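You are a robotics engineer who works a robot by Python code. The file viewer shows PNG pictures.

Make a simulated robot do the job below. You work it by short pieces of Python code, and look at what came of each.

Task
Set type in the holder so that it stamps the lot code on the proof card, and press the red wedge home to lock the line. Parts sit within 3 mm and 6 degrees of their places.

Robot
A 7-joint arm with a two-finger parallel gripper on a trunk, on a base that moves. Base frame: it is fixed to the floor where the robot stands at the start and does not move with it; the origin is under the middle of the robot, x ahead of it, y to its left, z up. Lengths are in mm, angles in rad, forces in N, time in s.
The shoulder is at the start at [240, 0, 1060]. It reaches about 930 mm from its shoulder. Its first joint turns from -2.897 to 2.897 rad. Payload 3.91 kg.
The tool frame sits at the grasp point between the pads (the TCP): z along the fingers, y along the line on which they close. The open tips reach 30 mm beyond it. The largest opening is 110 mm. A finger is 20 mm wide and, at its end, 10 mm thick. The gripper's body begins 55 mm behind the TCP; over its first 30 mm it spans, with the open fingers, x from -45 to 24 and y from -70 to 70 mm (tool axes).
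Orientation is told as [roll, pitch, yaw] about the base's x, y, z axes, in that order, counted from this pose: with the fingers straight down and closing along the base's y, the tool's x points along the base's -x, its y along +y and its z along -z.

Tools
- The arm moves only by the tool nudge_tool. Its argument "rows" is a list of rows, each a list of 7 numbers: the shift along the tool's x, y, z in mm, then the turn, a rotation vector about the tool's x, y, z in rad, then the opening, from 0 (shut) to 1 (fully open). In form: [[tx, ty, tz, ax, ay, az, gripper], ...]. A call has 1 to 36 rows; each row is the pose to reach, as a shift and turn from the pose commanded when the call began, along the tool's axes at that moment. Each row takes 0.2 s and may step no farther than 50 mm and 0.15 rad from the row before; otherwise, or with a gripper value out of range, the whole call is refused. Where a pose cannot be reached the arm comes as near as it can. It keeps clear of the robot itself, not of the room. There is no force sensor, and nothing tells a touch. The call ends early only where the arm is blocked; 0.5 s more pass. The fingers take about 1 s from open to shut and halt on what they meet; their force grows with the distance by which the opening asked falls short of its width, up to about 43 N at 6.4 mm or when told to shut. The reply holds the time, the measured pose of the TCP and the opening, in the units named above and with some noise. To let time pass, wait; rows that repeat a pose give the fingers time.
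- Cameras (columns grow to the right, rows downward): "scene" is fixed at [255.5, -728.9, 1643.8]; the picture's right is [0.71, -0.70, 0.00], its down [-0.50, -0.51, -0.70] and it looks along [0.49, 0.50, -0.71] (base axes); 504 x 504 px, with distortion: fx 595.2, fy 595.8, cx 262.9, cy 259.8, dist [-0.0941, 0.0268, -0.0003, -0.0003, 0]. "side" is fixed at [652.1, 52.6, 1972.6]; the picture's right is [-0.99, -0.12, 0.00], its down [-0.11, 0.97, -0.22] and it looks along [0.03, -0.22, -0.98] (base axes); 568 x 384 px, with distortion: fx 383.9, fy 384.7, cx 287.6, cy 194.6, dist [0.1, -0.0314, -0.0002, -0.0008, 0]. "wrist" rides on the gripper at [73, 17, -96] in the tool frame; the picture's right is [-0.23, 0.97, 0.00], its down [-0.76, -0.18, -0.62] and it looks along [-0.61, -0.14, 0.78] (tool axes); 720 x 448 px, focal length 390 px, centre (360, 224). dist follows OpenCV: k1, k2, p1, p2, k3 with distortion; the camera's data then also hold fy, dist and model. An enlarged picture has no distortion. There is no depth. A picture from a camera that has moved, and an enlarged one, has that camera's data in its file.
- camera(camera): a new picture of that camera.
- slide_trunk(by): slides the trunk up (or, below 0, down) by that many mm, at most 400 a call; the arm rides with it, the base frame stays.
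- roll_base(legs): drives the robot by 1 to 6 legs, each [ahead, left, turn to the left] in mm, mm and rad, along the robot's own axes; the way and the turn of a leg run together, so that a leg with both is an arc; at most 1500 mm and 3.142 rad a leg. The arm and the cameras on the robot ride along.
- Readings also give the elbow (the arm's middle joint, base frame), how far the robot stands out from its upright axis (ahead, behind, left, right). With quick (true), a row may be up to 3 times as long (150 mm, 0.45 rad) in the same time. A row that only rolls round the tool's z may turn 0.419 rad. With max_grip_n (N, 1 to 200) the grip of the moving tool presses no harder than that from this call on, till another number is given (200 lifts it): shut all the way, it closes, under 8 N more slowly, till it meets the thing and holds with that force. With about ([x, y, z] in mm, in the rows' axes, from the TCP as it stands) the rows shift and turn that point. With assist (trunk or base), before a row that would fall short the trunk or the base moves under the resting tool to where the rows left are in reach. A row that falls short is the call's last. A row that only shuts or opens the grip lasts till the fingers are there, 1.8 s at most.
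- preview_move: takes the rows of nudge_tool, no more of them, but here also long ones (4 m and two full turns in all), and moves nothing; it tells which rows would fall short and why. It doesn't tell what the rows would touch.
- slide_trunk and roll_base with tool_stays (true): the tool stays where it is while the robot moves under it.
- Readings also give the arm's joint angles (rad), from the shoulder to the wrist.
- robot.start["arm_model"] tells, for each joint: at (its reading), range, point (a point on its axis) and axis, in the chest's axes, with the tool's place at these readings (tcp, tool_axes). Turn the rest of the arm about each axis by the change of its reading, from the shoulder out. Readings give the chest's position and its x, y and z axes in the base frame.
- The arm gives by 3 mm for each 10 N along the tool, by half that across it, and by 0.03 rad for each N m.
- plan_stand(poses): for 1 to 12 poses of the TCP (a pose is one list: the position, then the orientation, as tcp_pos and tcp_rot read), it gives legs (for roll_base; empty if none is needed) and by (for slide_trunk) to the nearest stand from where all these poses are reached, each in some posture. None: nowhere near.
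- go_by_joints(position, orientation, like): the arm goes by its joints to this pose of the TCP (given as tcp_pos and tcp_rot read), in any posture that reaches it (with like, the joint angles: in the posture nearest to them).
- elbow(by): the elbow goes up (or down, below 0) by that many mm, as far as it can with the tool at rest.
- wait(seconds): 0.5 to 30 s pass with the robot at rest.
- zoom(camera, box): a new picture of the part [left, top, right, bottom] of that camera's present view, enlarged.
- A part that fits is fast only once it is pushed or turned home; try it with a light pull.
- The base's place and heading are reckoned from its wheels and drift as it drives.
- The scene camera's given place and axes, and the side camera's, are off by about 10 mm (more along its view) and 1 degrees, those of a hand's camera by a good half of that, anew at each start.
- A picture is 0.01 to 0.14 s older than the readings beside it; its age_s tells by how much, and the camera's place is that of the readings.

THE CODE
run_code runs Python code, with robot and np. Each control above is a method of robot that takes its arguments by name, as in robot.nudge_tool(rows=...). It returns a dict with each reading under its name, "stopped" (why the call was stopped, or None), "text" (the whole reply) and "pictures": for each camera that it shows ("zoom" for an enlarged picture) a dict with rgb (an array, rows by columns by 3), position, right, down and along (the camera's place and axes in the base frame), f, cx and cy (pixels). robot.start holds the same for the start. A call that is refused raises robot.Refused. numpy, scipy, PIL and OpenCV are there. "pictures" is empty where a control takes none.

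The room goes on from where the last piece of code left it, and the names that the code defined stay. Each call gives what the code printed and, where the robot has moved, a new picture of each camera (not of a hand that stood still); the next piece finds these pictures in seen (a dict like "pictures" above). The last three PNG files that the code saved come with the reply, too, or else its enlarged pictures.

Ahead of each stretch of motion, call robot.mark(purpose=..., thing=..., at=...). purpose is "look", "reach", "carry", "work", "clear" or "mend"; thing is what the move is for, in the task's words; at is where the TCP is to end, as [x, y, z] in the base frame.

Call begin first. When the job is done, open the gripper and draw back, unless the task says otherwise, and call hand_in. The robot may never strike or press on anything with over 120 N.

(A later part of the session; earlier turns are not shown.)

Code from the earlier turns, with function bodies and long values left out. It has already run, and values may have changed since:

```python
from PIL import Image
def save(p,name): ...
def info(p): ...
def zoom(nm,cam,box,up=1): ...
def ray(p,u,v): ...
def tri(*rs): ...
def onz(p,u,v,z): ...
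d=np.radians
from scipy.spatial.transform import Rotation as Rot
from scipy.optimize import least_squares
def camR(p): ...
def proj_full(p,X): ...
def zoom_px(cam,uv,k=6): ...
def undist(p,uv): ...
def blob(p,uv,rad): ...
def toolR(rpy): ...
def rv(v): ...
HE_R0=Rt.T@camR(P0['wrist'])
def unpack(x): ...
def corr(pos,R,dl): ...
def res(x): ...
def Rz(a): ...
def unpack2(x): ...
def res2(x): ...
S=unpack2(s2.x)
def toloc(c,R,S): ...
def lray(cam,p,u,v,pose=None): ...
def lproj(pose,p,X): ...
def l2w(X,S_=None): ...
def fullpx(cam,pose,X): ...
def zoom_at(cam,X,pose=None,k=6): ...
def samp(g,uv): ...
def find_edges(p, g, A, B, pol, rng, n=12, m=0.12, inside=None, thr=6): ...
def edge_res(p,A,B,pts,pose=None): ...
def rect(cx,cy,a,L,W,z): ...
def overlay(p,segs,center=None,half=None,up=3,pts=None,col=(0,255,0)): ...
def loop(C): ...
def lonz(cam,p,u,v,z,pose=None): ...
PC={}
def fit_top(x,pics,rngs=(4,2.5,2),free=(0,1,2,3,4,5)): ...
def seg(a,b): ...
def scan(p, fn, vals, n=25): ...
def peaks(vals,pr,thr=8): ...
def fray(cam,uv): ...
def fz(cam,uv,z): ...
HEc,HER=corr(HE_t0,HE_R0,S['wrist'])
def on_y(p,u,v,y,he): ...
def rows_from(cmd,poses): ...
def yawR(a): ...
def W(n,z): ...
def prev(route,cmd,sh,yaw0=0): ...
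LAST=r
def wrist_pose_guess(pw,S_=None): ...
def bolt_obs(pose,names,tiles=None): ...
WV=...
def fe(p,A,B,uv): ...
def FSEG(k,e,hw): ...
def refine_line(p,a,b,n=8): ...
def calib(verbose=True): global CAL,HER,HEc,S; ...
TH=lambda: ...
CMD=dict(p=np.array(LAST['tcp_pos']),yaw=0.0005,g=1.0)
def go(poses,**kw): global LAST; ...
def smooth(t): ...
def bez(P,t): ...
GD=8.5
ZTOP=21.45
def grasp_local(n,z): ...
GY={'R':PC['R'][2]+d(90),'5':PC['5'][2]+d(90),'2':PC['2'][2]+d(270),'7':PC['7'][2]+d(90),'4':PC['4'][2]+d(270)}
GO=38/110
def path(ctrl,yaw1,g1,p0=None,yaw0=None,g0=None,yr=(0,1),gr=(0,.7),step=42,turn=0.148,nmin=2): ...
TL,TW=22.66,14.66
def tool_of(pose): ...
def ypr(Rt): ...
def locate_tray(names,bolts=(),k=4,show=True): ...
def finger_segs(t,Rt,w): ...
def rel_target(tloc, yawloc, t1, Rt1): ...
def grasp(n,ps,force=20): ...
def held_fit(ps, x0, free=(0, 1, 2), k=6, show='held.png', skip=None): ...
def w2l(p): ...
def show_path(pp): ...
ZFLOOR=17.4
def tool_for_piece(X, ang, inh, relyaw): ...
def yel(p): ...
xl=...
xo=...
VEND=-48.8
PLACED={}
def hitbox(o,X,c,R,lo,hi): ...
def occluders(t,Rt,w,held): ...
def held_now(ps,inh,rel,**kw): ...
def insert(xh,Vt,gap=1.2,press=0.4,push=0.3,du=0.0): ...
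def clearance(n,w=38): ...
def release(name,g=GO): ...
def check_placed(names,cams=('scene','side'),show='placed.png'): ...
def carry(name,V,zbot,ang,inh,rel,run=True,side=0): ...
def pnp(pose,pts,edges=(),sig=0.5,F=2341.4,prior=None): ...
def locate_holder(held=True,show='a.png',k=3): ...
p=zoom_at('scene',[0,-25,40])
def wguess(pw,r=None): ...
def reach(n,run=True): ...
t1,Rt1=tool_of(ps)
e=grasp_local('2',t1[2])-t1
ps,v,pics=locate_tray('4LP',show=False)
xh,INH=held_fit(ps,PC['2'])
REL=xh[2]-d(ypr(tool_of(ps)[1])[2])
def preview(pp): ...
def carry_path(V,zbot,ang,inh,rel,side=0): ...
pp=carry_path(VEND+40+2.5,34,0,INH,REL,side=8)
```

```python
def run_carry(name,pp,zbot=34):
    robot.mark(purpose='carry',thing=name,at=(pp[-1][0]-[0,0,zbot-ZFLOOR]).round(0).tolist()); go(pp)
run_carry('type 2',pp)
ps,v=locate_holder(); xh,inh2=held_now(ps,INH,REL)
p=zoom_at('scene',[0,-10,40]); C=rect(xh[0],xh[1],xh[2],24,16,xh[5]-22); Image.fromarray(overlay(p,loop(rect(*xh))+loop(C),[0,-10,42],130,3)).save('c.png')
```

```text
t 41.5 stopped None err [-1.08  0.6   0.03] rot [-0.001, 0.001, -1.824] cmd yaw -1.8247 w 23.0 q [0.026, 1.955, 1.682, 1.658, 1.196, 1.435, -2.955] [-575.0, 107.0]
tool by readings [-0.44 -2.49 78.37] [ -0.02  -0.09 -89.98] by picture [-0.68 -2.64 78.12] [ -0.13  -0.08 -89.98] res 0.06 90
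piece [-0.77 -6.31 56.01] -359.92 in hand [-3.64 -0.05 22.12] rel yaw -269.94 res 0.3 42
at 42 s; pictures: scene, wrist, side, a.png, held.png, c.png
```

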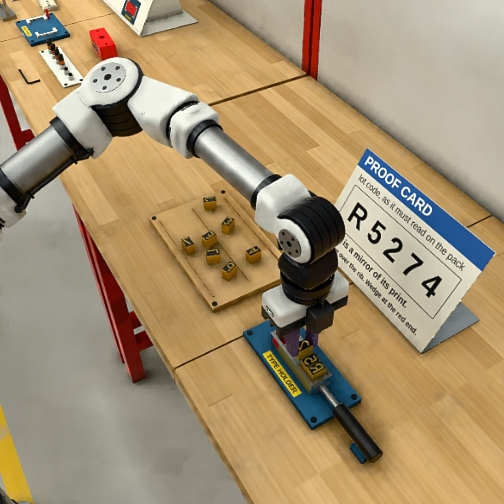

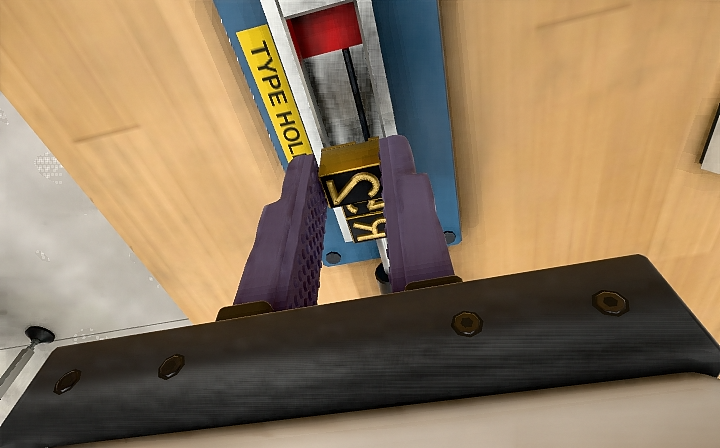

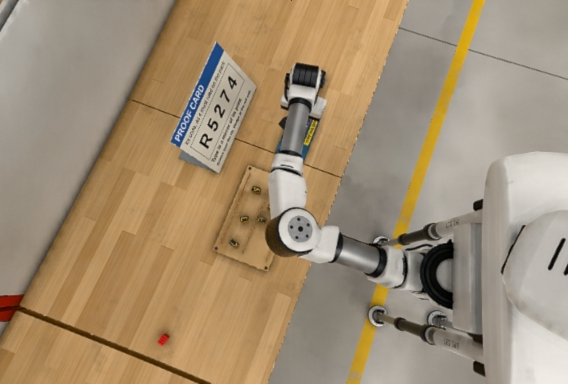

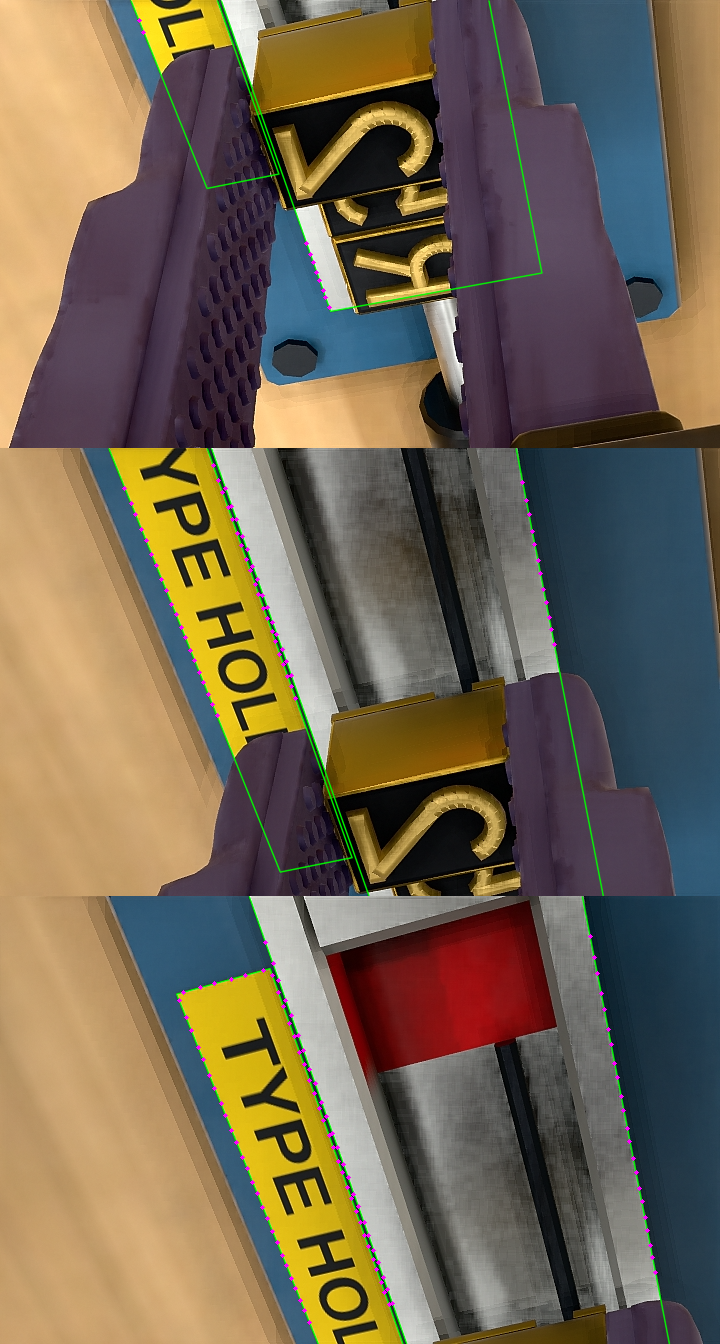

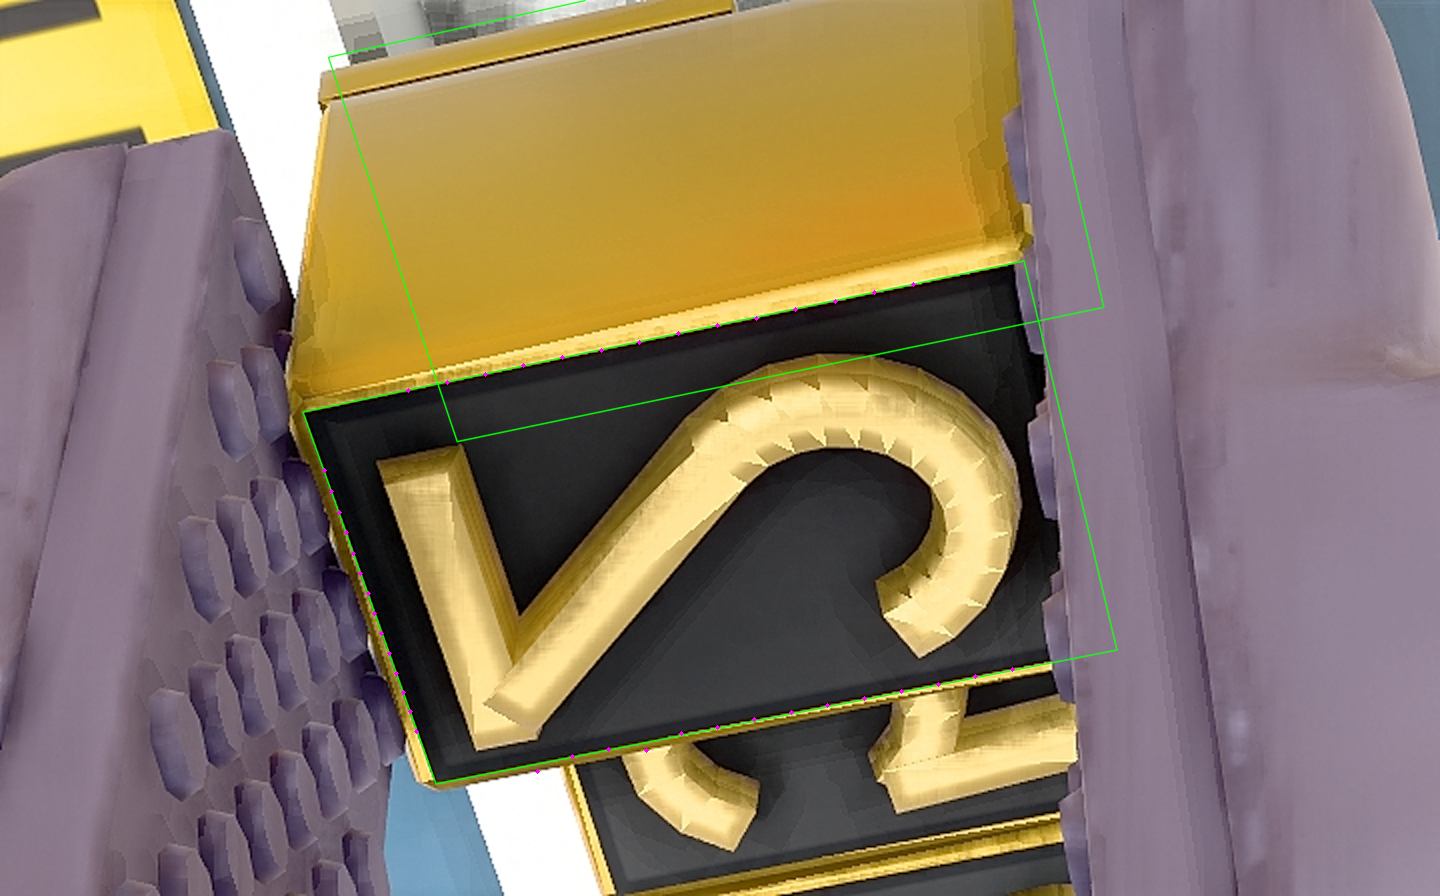

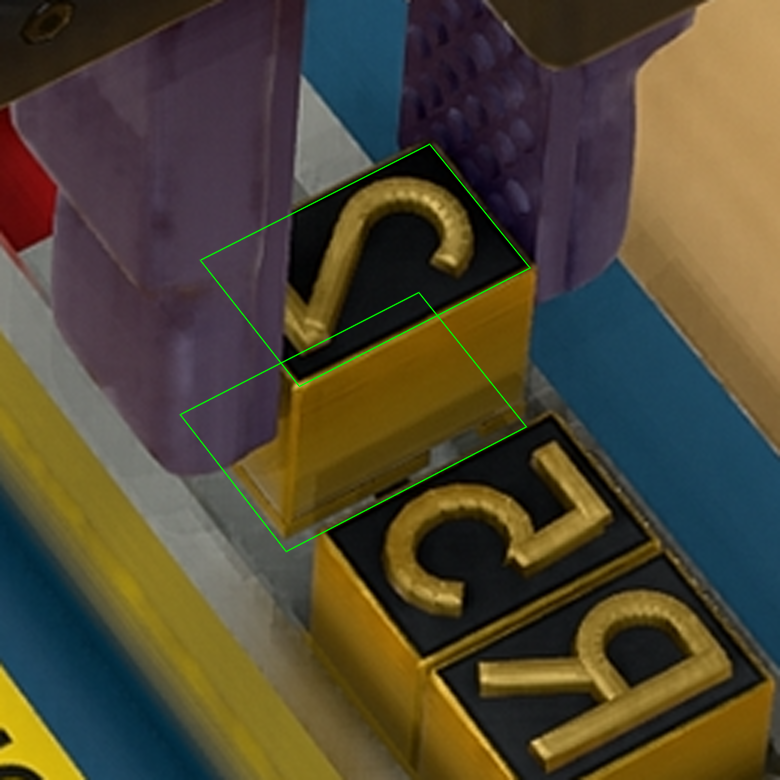

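```python
WV.append(v)
insert(xh,VEND+40,press=0.5,push=0.4)
ps,v=locate_holder(show=None); xh,inh2=held_now(ps,INH,REL)
p=zoom_at('scene',[0,-15,40]); Image.fromarray(overlay(p,loop(rect(*xh)),[0,-15,36],130,3)).save('c.png')
```

```text
t 43.3 stopped None err [-0.8  -0.71  0.19] rot [-0.001, 0.001, -1.824] cmd yaw -1.8261 w 23.0 q [0.037, 1.934, 1.707, 1.66, 1.218, 1.412, -2.96] [-575.0, 107.0]
tool by readings [ 0.57 -5.86 61.37] [ -0.03   0.01 -90.07] by picture [ 2.15 -3.81 69.96] [  0.87  -0.18 -90.  ] res 0.05 67
piece [ 2.49 -7.52 47.86] -360.44 in hand [-3.64  0.   22.12] rel yaw -270.44 res 0.25 42
at 43 s; pictures: scene, wrist, side, held.png, c.png
```

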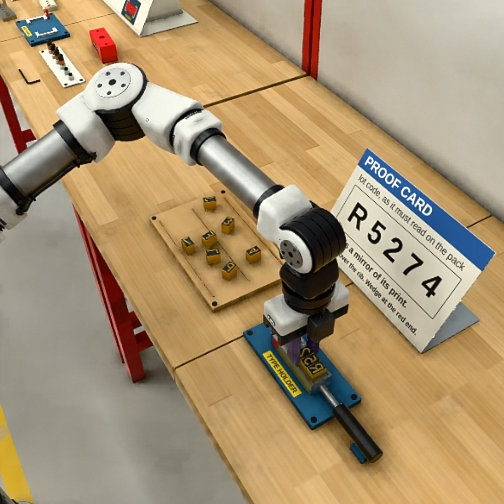

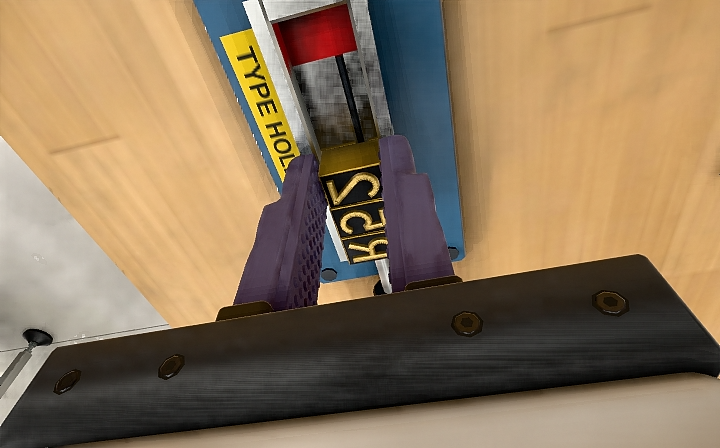

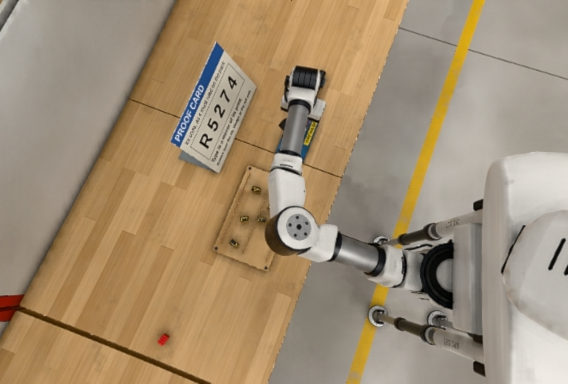

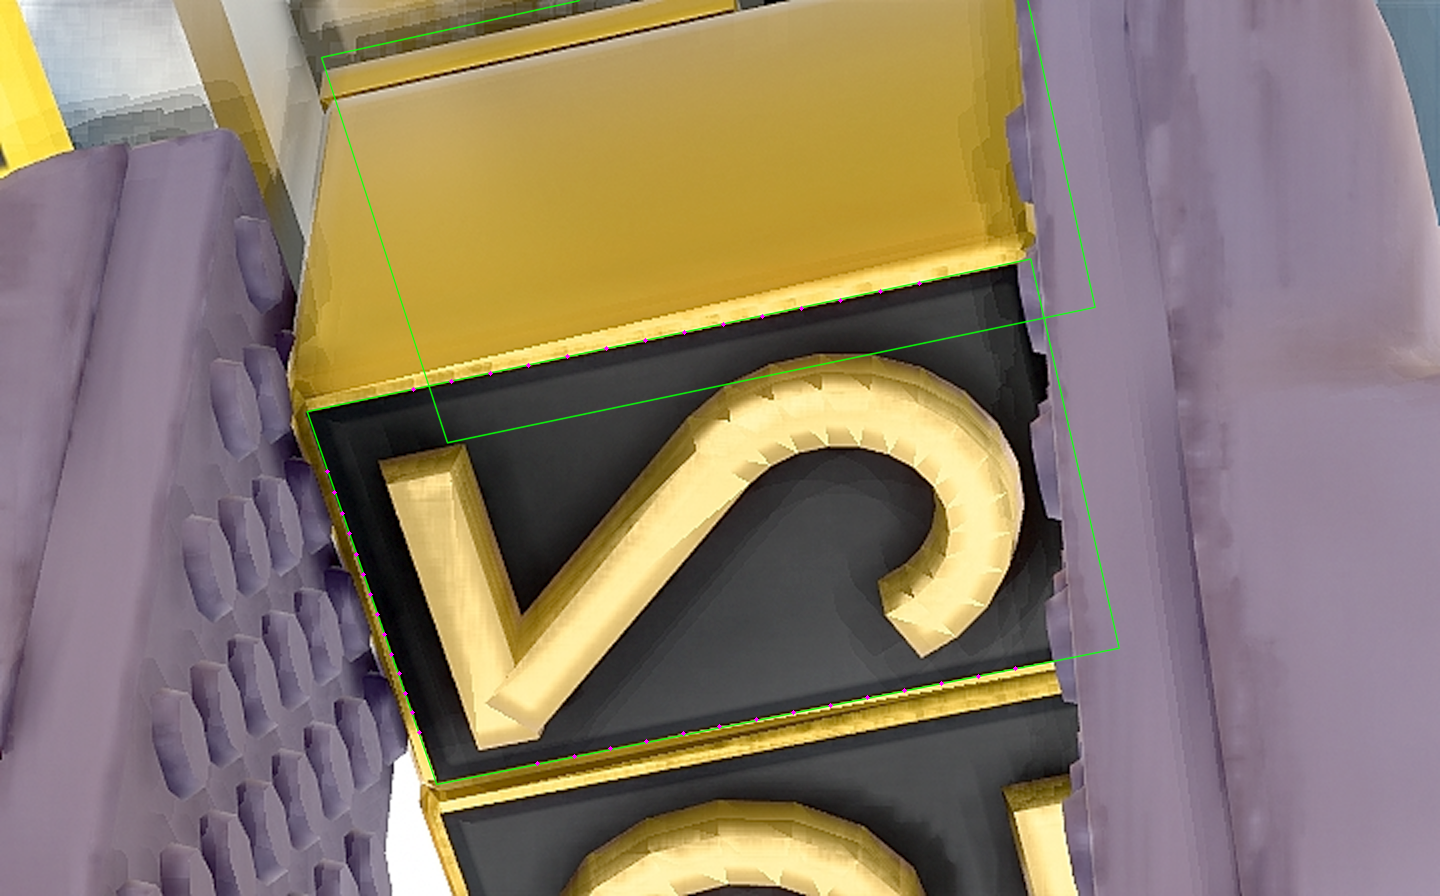

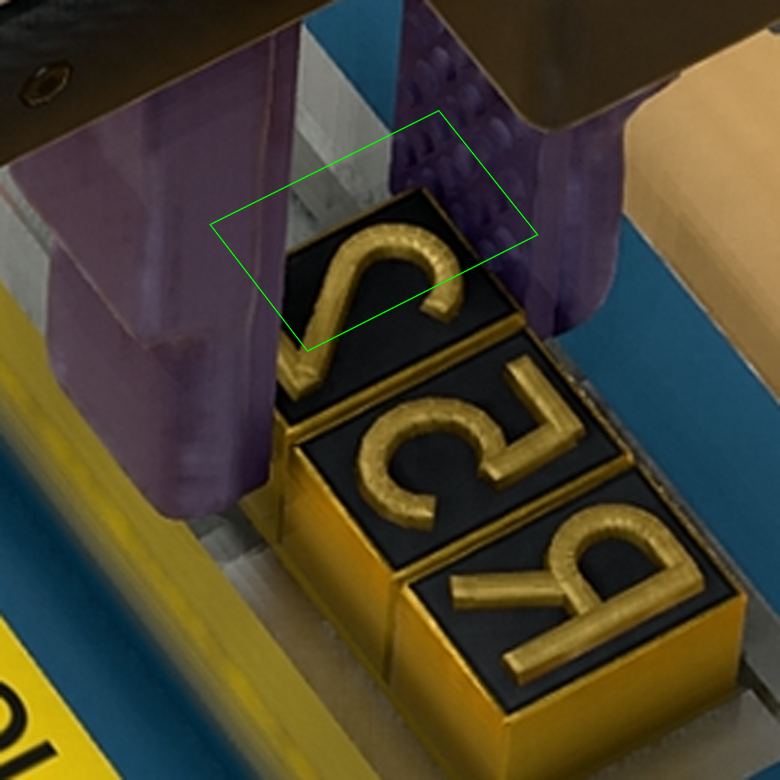

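```python
def occluders(t,Rt,w,held):
    B=[]
    for sg in(-1,1):
        y=sorted([sg*(w/2-1.5),sg*(w/2+12)]); B.append((t,Rt,[-12,y[0],0],[12,y[1],31.5]))
        y=sorted([sg*(w/2-1.5),sg*(w/2+19)]); B.append((t,Rt,[-13,y[0],-60],[14,y[1],14]))
    B.append((t,Rt,[-45,-75,-90],[27,75,-50]))
    if held: B.append((t,Rt,[-12.5,-13.5,19],[12.5,13.5,45]))
    for n,V in PLACED.items(): B.append((np.array([0,V,0.]),np.eye(3),[-13,-9,20],[13,9,41]))
    B.append((np.zeros(3),np.eye(3),[-21,-58,0],[21,58,26.8]))
    return B
ps,v=locate_holder(); xh,inh2=held_now(ps,INH,REL)
p=zoom_at('scene',[0,-15,40]); Image.fromarray(overlay(p,loop(rect(*xh)),[0,-15,36],130,3)).save('c.png')
```

```text
tool by readings [ 0.57 -5.86 61.37] [ -0.03   0.01 -90.07] by picture [ 0.54 -5.24 61.64] [ -0.16   0.02 -90.06] res 0.04 59
piece [ 0.43 -8.87 39.52] -360.03 in hand [-3.64 -0.05 22.12] rel yaw -269.97 res 0.4 42
at 43 s; pictures: a.png, held.png, c.png
```

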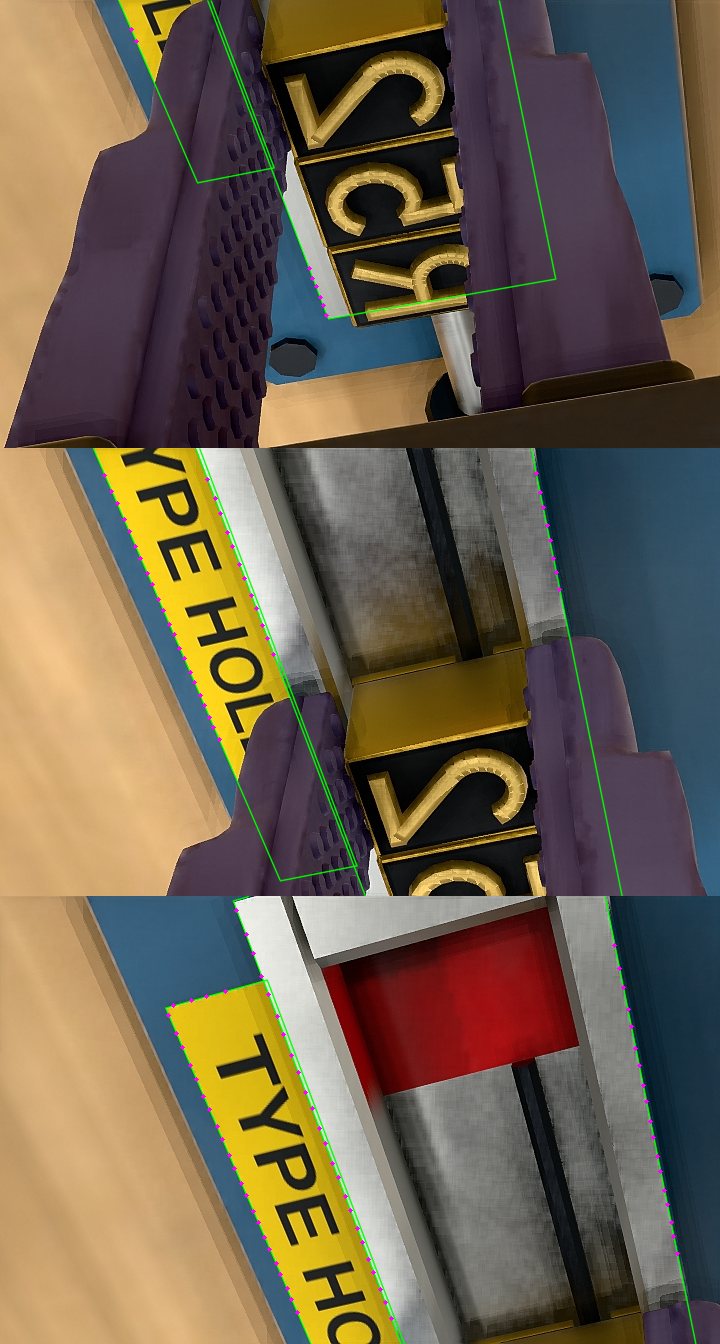

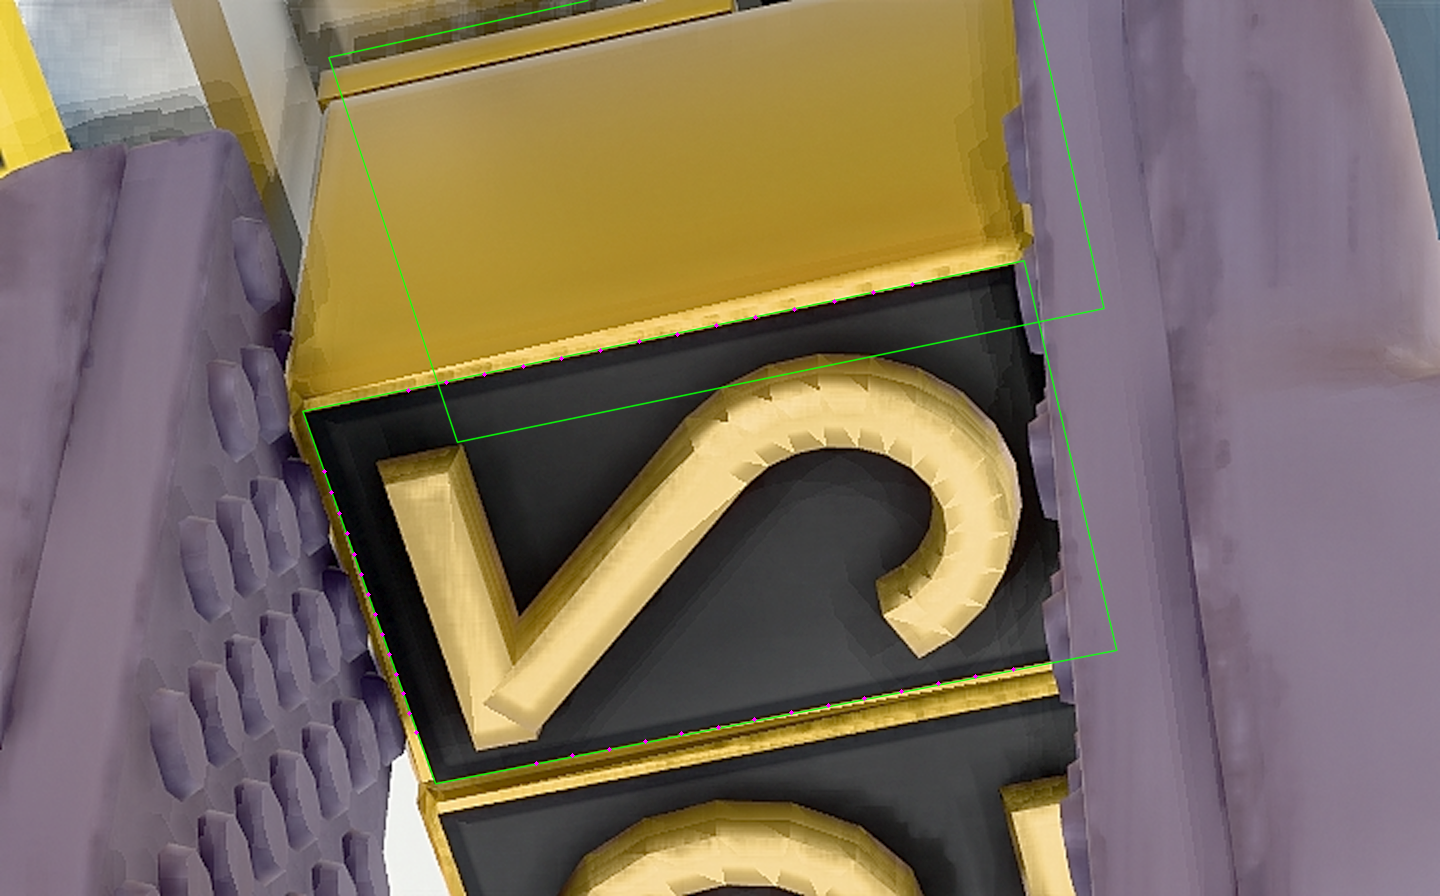

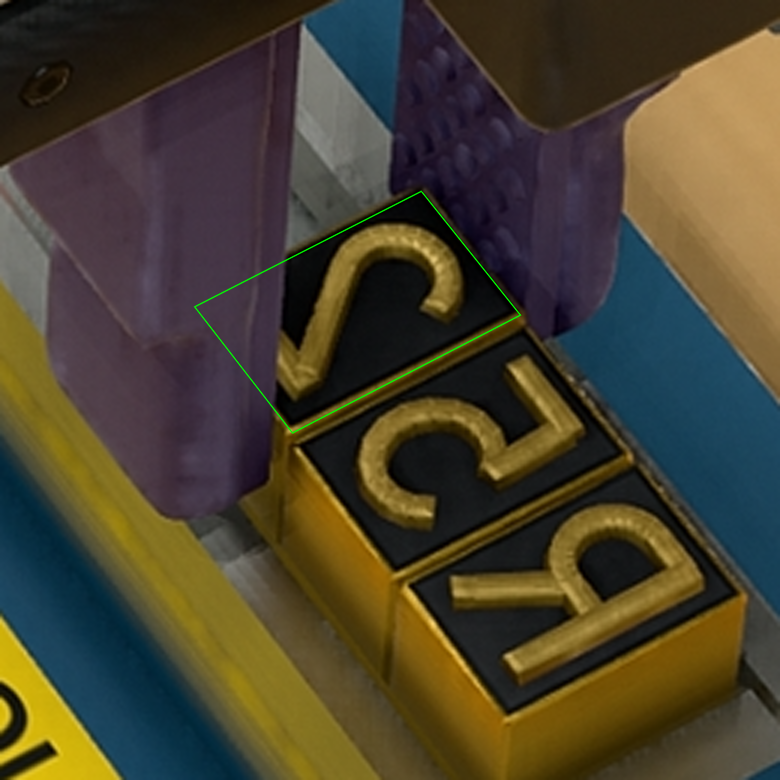

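```python
PLACED['2']=xh[1]
def reach(n,run=True):
    tgt=l2w(grasp_local(n,ZTOP+30+14)); p0=CMD['p']; up=np.array([0,0,1.])
    pp=path([p0+55*up,p0+70*up,tgt+60*up,tgt+25*up,tgt],GY[n]+TH(),GO,yr=(0.13,.97),step=48); show_path(pp); assert len(pp)<=36
    if run:
        robot.mark(purpose='reach',thing='type '+n,at=l2w(grasp_local(n,ZTOP+30-GD)).round(0).tolist()); go(pp)
release('type 2'); reach('7'); check_placed('R52');
```

```text
t 44.0 stopped None err [-0.9  -0.81  0.19] rot [-0.001, 0.001, -1.824] cmd yaw -1.8261 w 38.4 q [0.037, 1.934, 1.707, 1.66, 1.218, 1.412, -2.96] [-575.0, 107.0]
   [ 1. -5. 68.] 270 0.35;   [ 1. -5. 78.] 270 0.35;   [ 0. -1. 88.] 266 0.35;   [-1.  7. 98.] 260 0.35;   [ -3.  24. 106.] 254 0.35;   [ -6.  50. 113.] 247 0.35;   [-11.  87. 116.] 241 0.35;   [-17. 130. 117.] 234 0.35;   [-23. 176. 115.] 228 0.35;   [-28. 220. 110.] 221 0.35;   [-33. 256. 104.] 214 0.35;   [-36. 283.  96.] 208 0.35;   [-38. 299.  88.] 201 0.35;   [-39. 308.  81.] 195 0.35;   [-40. 311.  74.] 189 0.35;   [-40. 312.  69.] 183 0.35;   [-40. 312.  65.] 181 0.35;
t 47.8 stopped None err [ 0.22 -1.26  0.11] rot [0.003, 0.002, 2.9] cmd yaw 2.9006 w 38.4 q [-0.864, 1.689, 1.398, 2.155, 1.375, 1.644, -1.068] [-575.0, 107.0]
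R [  0.12 -40.97  39.75] 0.09 0.25
5 [  0.01 -24.95  39.72] 0.38 0.28
2 [ 0.3  -8.89 39.75] 0.5 0.34
at 48 s; pictures: scene, wrist, side, placed.png
```

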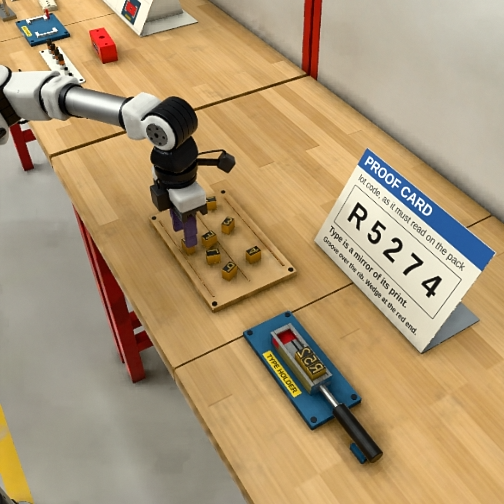

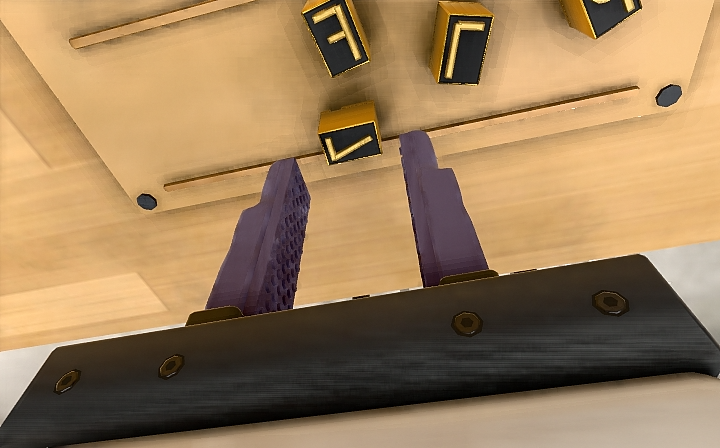

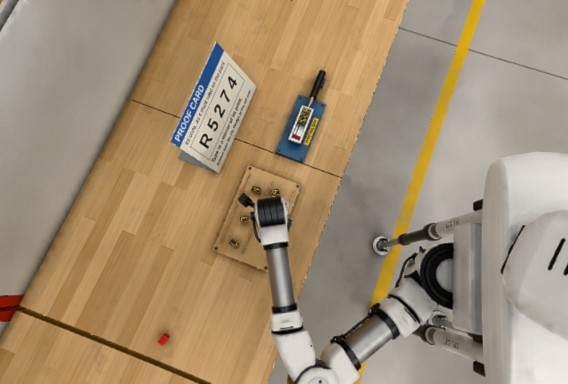

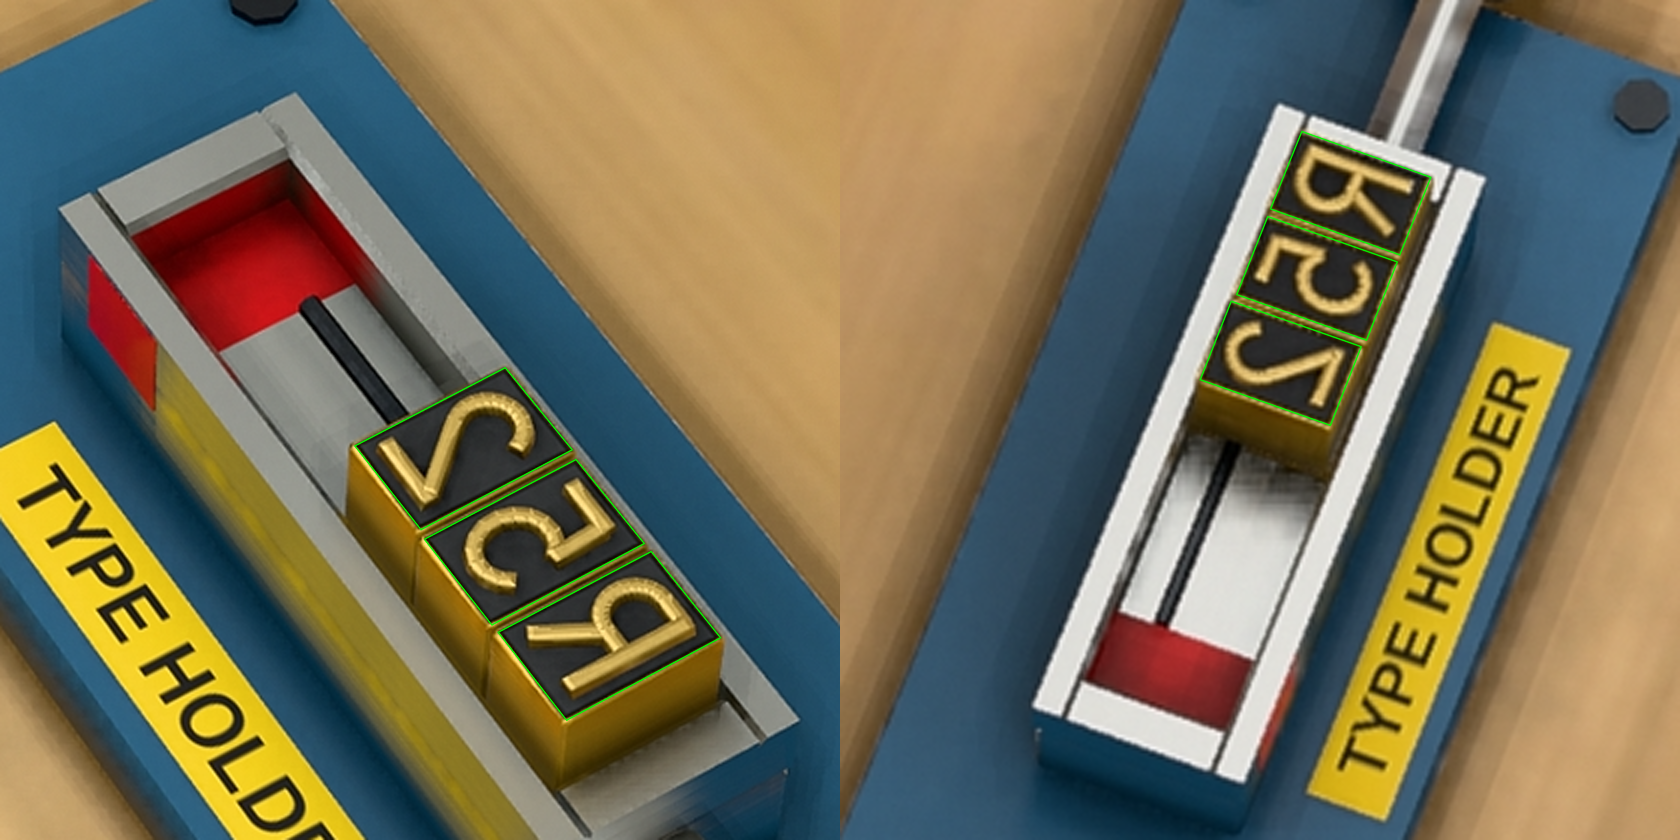

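```python
ps,v,pics=locate_tray('7FL',bolts=['tb2','tb4']); WV.append(v)
t1,Rt1=tool_of(ps); e=grasp_local('7',t1[2])-t1; print('lateral',e)
assert np.linalg.norm(e)<3 and abs(t1[2]-65.5)<2
grasp('7',ps)
ps,v,pics=locate_tray('FL',bolts=['tb2'],show=False); xh,INH=held_fit(ps,PC['7']); REL=xh[2]-d(ypr(tool_of(ps)[1])[2])
REL=(REL+np.pi)%(2*np.pi)-np.pi; print(np.degrees(REL))
pp=carry_path(VEND+56+2.5,34,0,INH,REL,side=8); show_path(pp); print(len(pp)); preview(pp)
```

```text
tool by readings [-39.7  311.19  65.73] [   0.15    0.22 -179.26] by picture [-39.73 311.58  65.87] [   0.08   -0.16 -179.36] res 0.19
lateral [-0.19  0.08  0.  ]
t 50.3 stopped None err [ 0.29 -0.39  1.03] rot [0.003, 0.002, 2.905] cmd yaw 2.9015 w 23.4 q [-0.866, 1.665, 1.449, 2.168, 1.424, 1.614, -1.075] [-575.0, 107.0]
tool by readings [-39.95 311.61  43.18] [   0.06    0.2  -179.12] by picture [-39.54 311.43  43.07] [   0.05    0.28 -179.05] res 0.1
piece [-36.96 311.51  21.45] 90.61 in hand [ 2.47 -0.06 21.63] rel yaw 269.66 res 0.26 42
-90.34420640466672
   [-40. 312.  53.] 181 0.0;   [-40. 311.  66.] 177 0.0;   [-39. 307.  81.] 170 0.0;   [-38. 297.  95.] 164 0.0;   [-36. 278. 107.] 157 0.0;   [-32. 249. 116.] 150 0.0;   [-26. 210. 122.] 143 0.0;   [-20. 165. 124.] 136 0.0;   [-14. 120. 123.] 129 0.0;   [ -9.  81. 120.] 122 0.0;   [ -5.  50. 114.] 115 0.0;   [ -2.  30. 106.] 108 0.0;   [-1. 19. 98.] 102 0.0;   [-0. 15. 90.] 95 0.0;   [-0. 13. 83.] 90 0.0;   [-0. 12. 78.] 90 0.0;
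16
every row is in reach
at 50 s; pictures: scene, wrist, side, tiles.png, held.png
```

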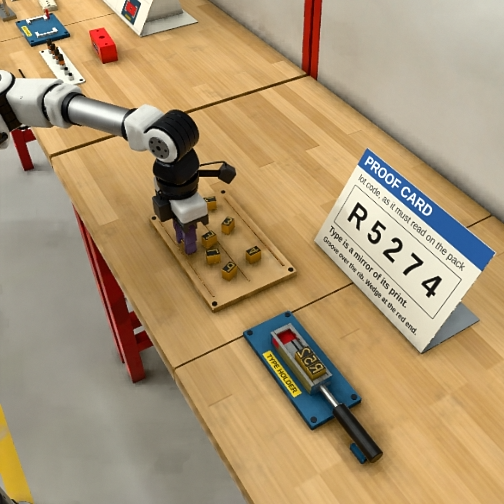

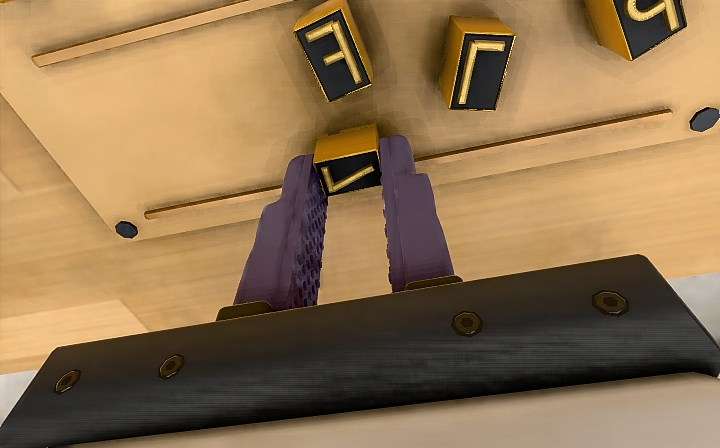

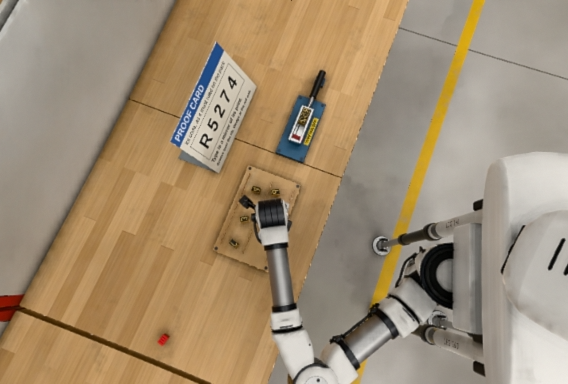

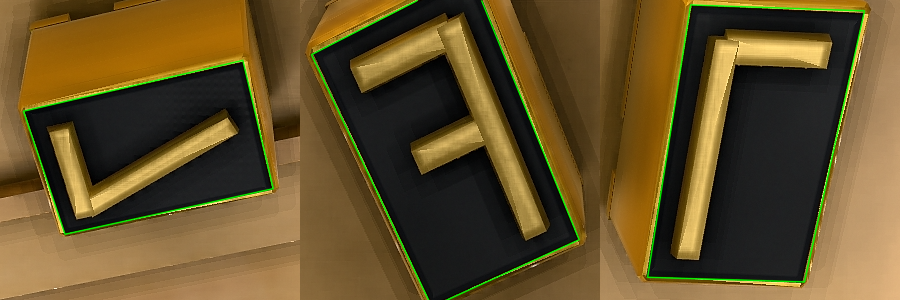

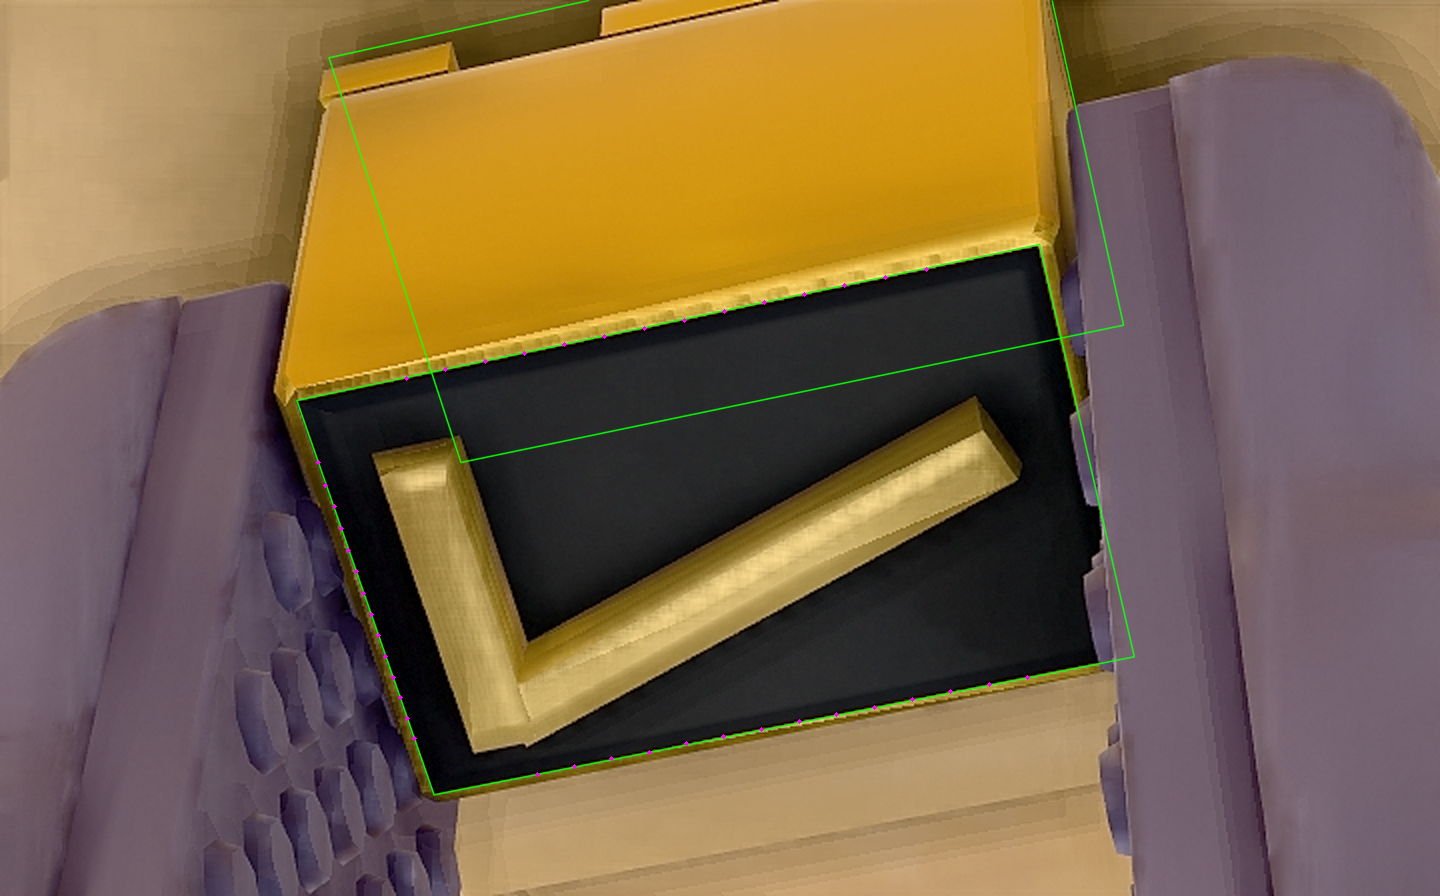

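```python
run_carry('type 7',pp)
ps,v=locate_holder(show=None); xh,inh2=held_now(ps,INH,REL)
p=zoom_at('scene',[0,0,40]); C=rect(xh[0],xh[1],xh[2],24,16,xh[5]-22); Image.fromarray(overlay(p,loop(rect(*xh))+loop(C),[0,0,42],130,3)).save('c.png')
```

```text
t 53.9 stopped None err [ 0.22  0.56 -1.19] rot [-0.002, -0.003, 1.321] cmd yaw 1.3237 w 23.3 q [-0.017, 1.735, 1.475, 1.689, 1.396, 1.648, 0.134] [-575.0, 107.0]
tool by readings [-0.04 12.41 77.39] [-0.01 -0.14 90.21] by picture [ 0.14 12.45 77.27] [ 0.18 -0.21 90.19] res 0.07 114
piece [ 0.13 10.06 55.64] -0.21 in hand [ 2.47 -0.05 21.63] rel yaw -90.39 res 0.21 42
at 54 s; pictures: scene, wrist, side, held.png, c.png
```

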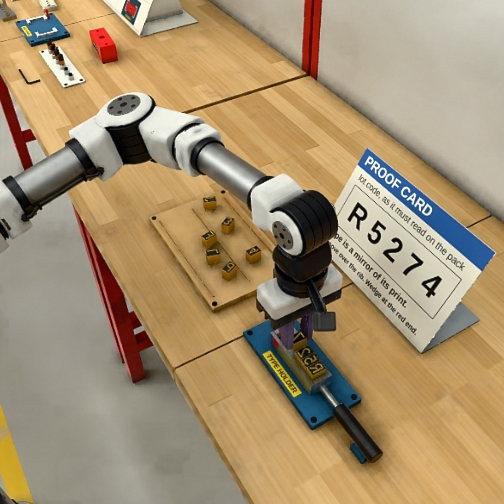

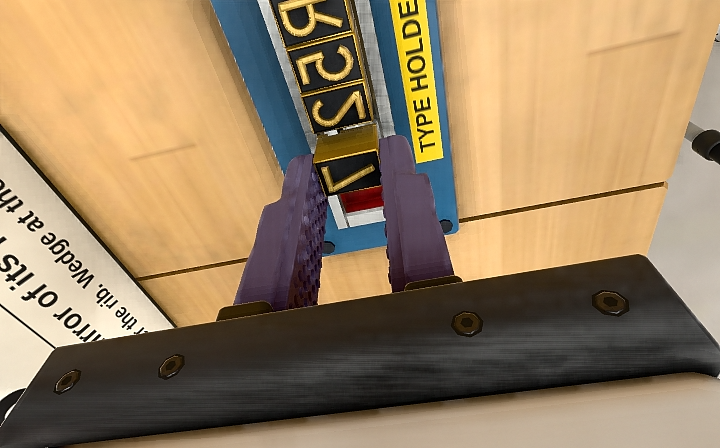

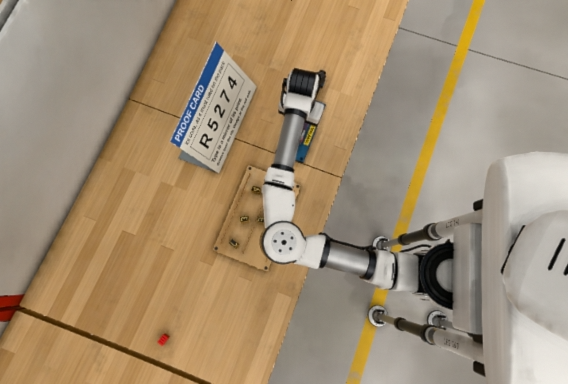

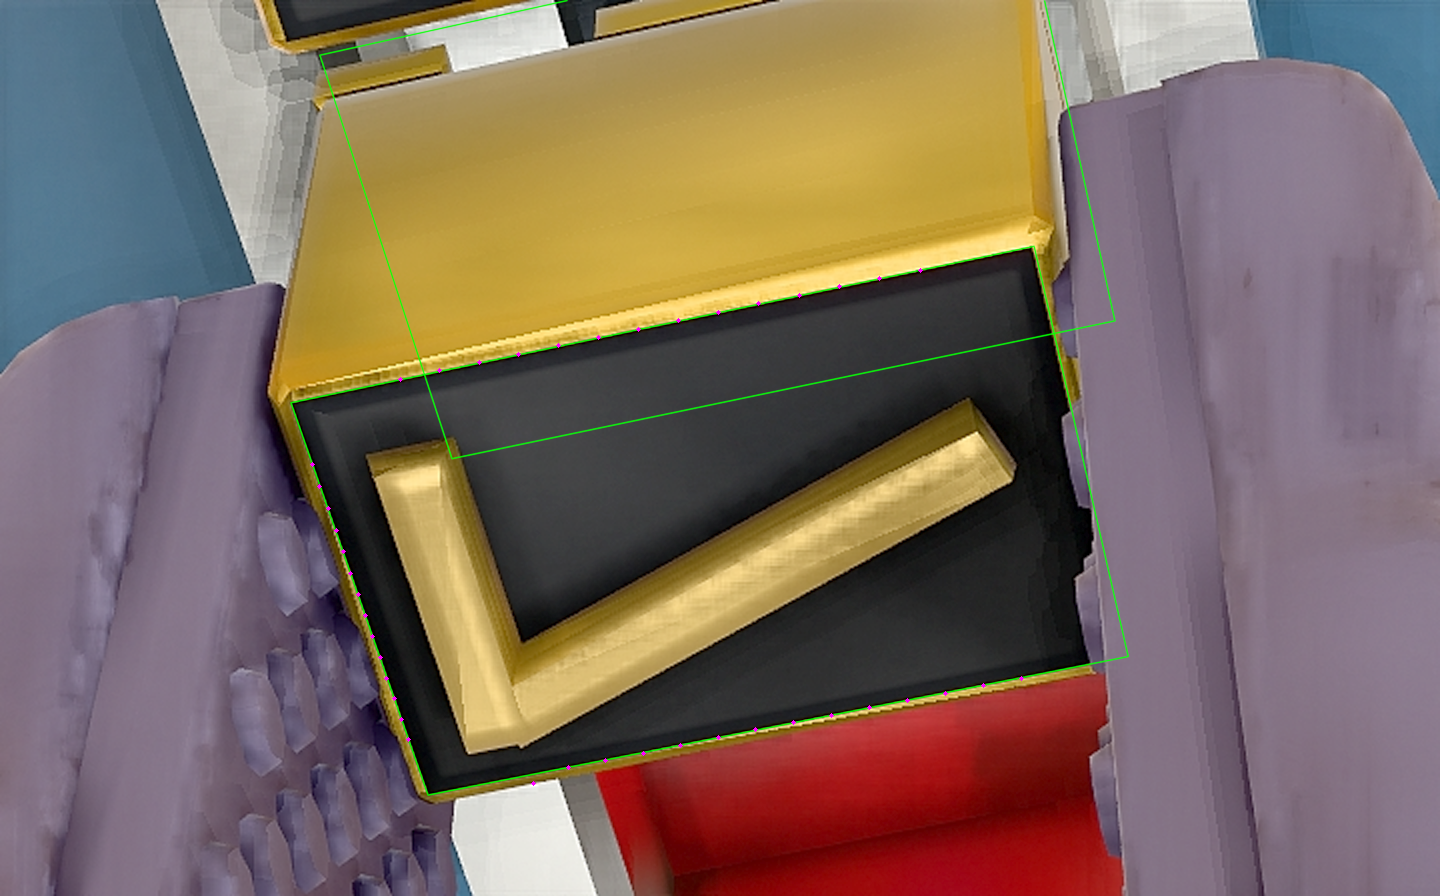

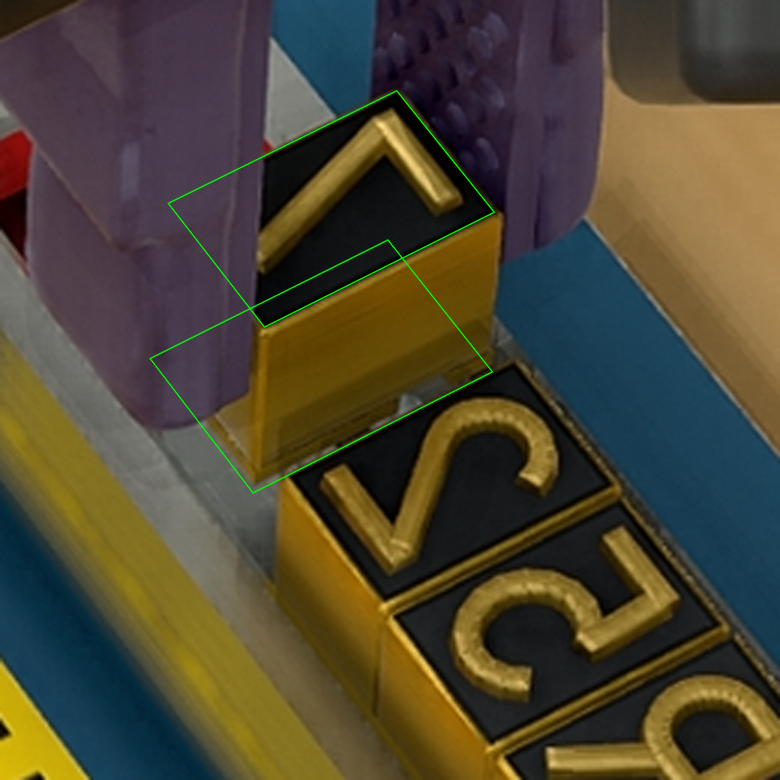

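```python
WV.append(v)
insert(xh,VEND+56,press=0.5,push=0.3)
ps,v=locate_holder(show=None); xh,inh2=held_now(ps,INH,REL,show='/tmp/h.png')
p=zoom_at('scene',[0,0,40]); Image.fromarray(overlay(p,loop(rect(*xh)),[0,-5,36],140,3)).save('c.png')
```

```text
t 55.3 stopped None err [0.65 0.48 0.3 ] rot [0.0, -0.003, 1.332] cmd yaw 1.3274 w 23.3 q [-0.01, 1.716, 1.499, 1.693, 1.417, 1.627, 0.119] [-575.0, 107.0]
tool by readings [-0.    9.27 61.3 ] [ 0.05 -0.23 90.81] by picture [-0.02  9.83 61.5 ] [ 0.22 -0.28 90.76] res 0.07 92
piece [-0.03  7.47 39.86] 0.39 in hand [ 2.47 -0.05 21.63] rel yaw -90.37 res 0.24 42
at 55 s; pictures: scene, wrist, side, h.png, c.png
```

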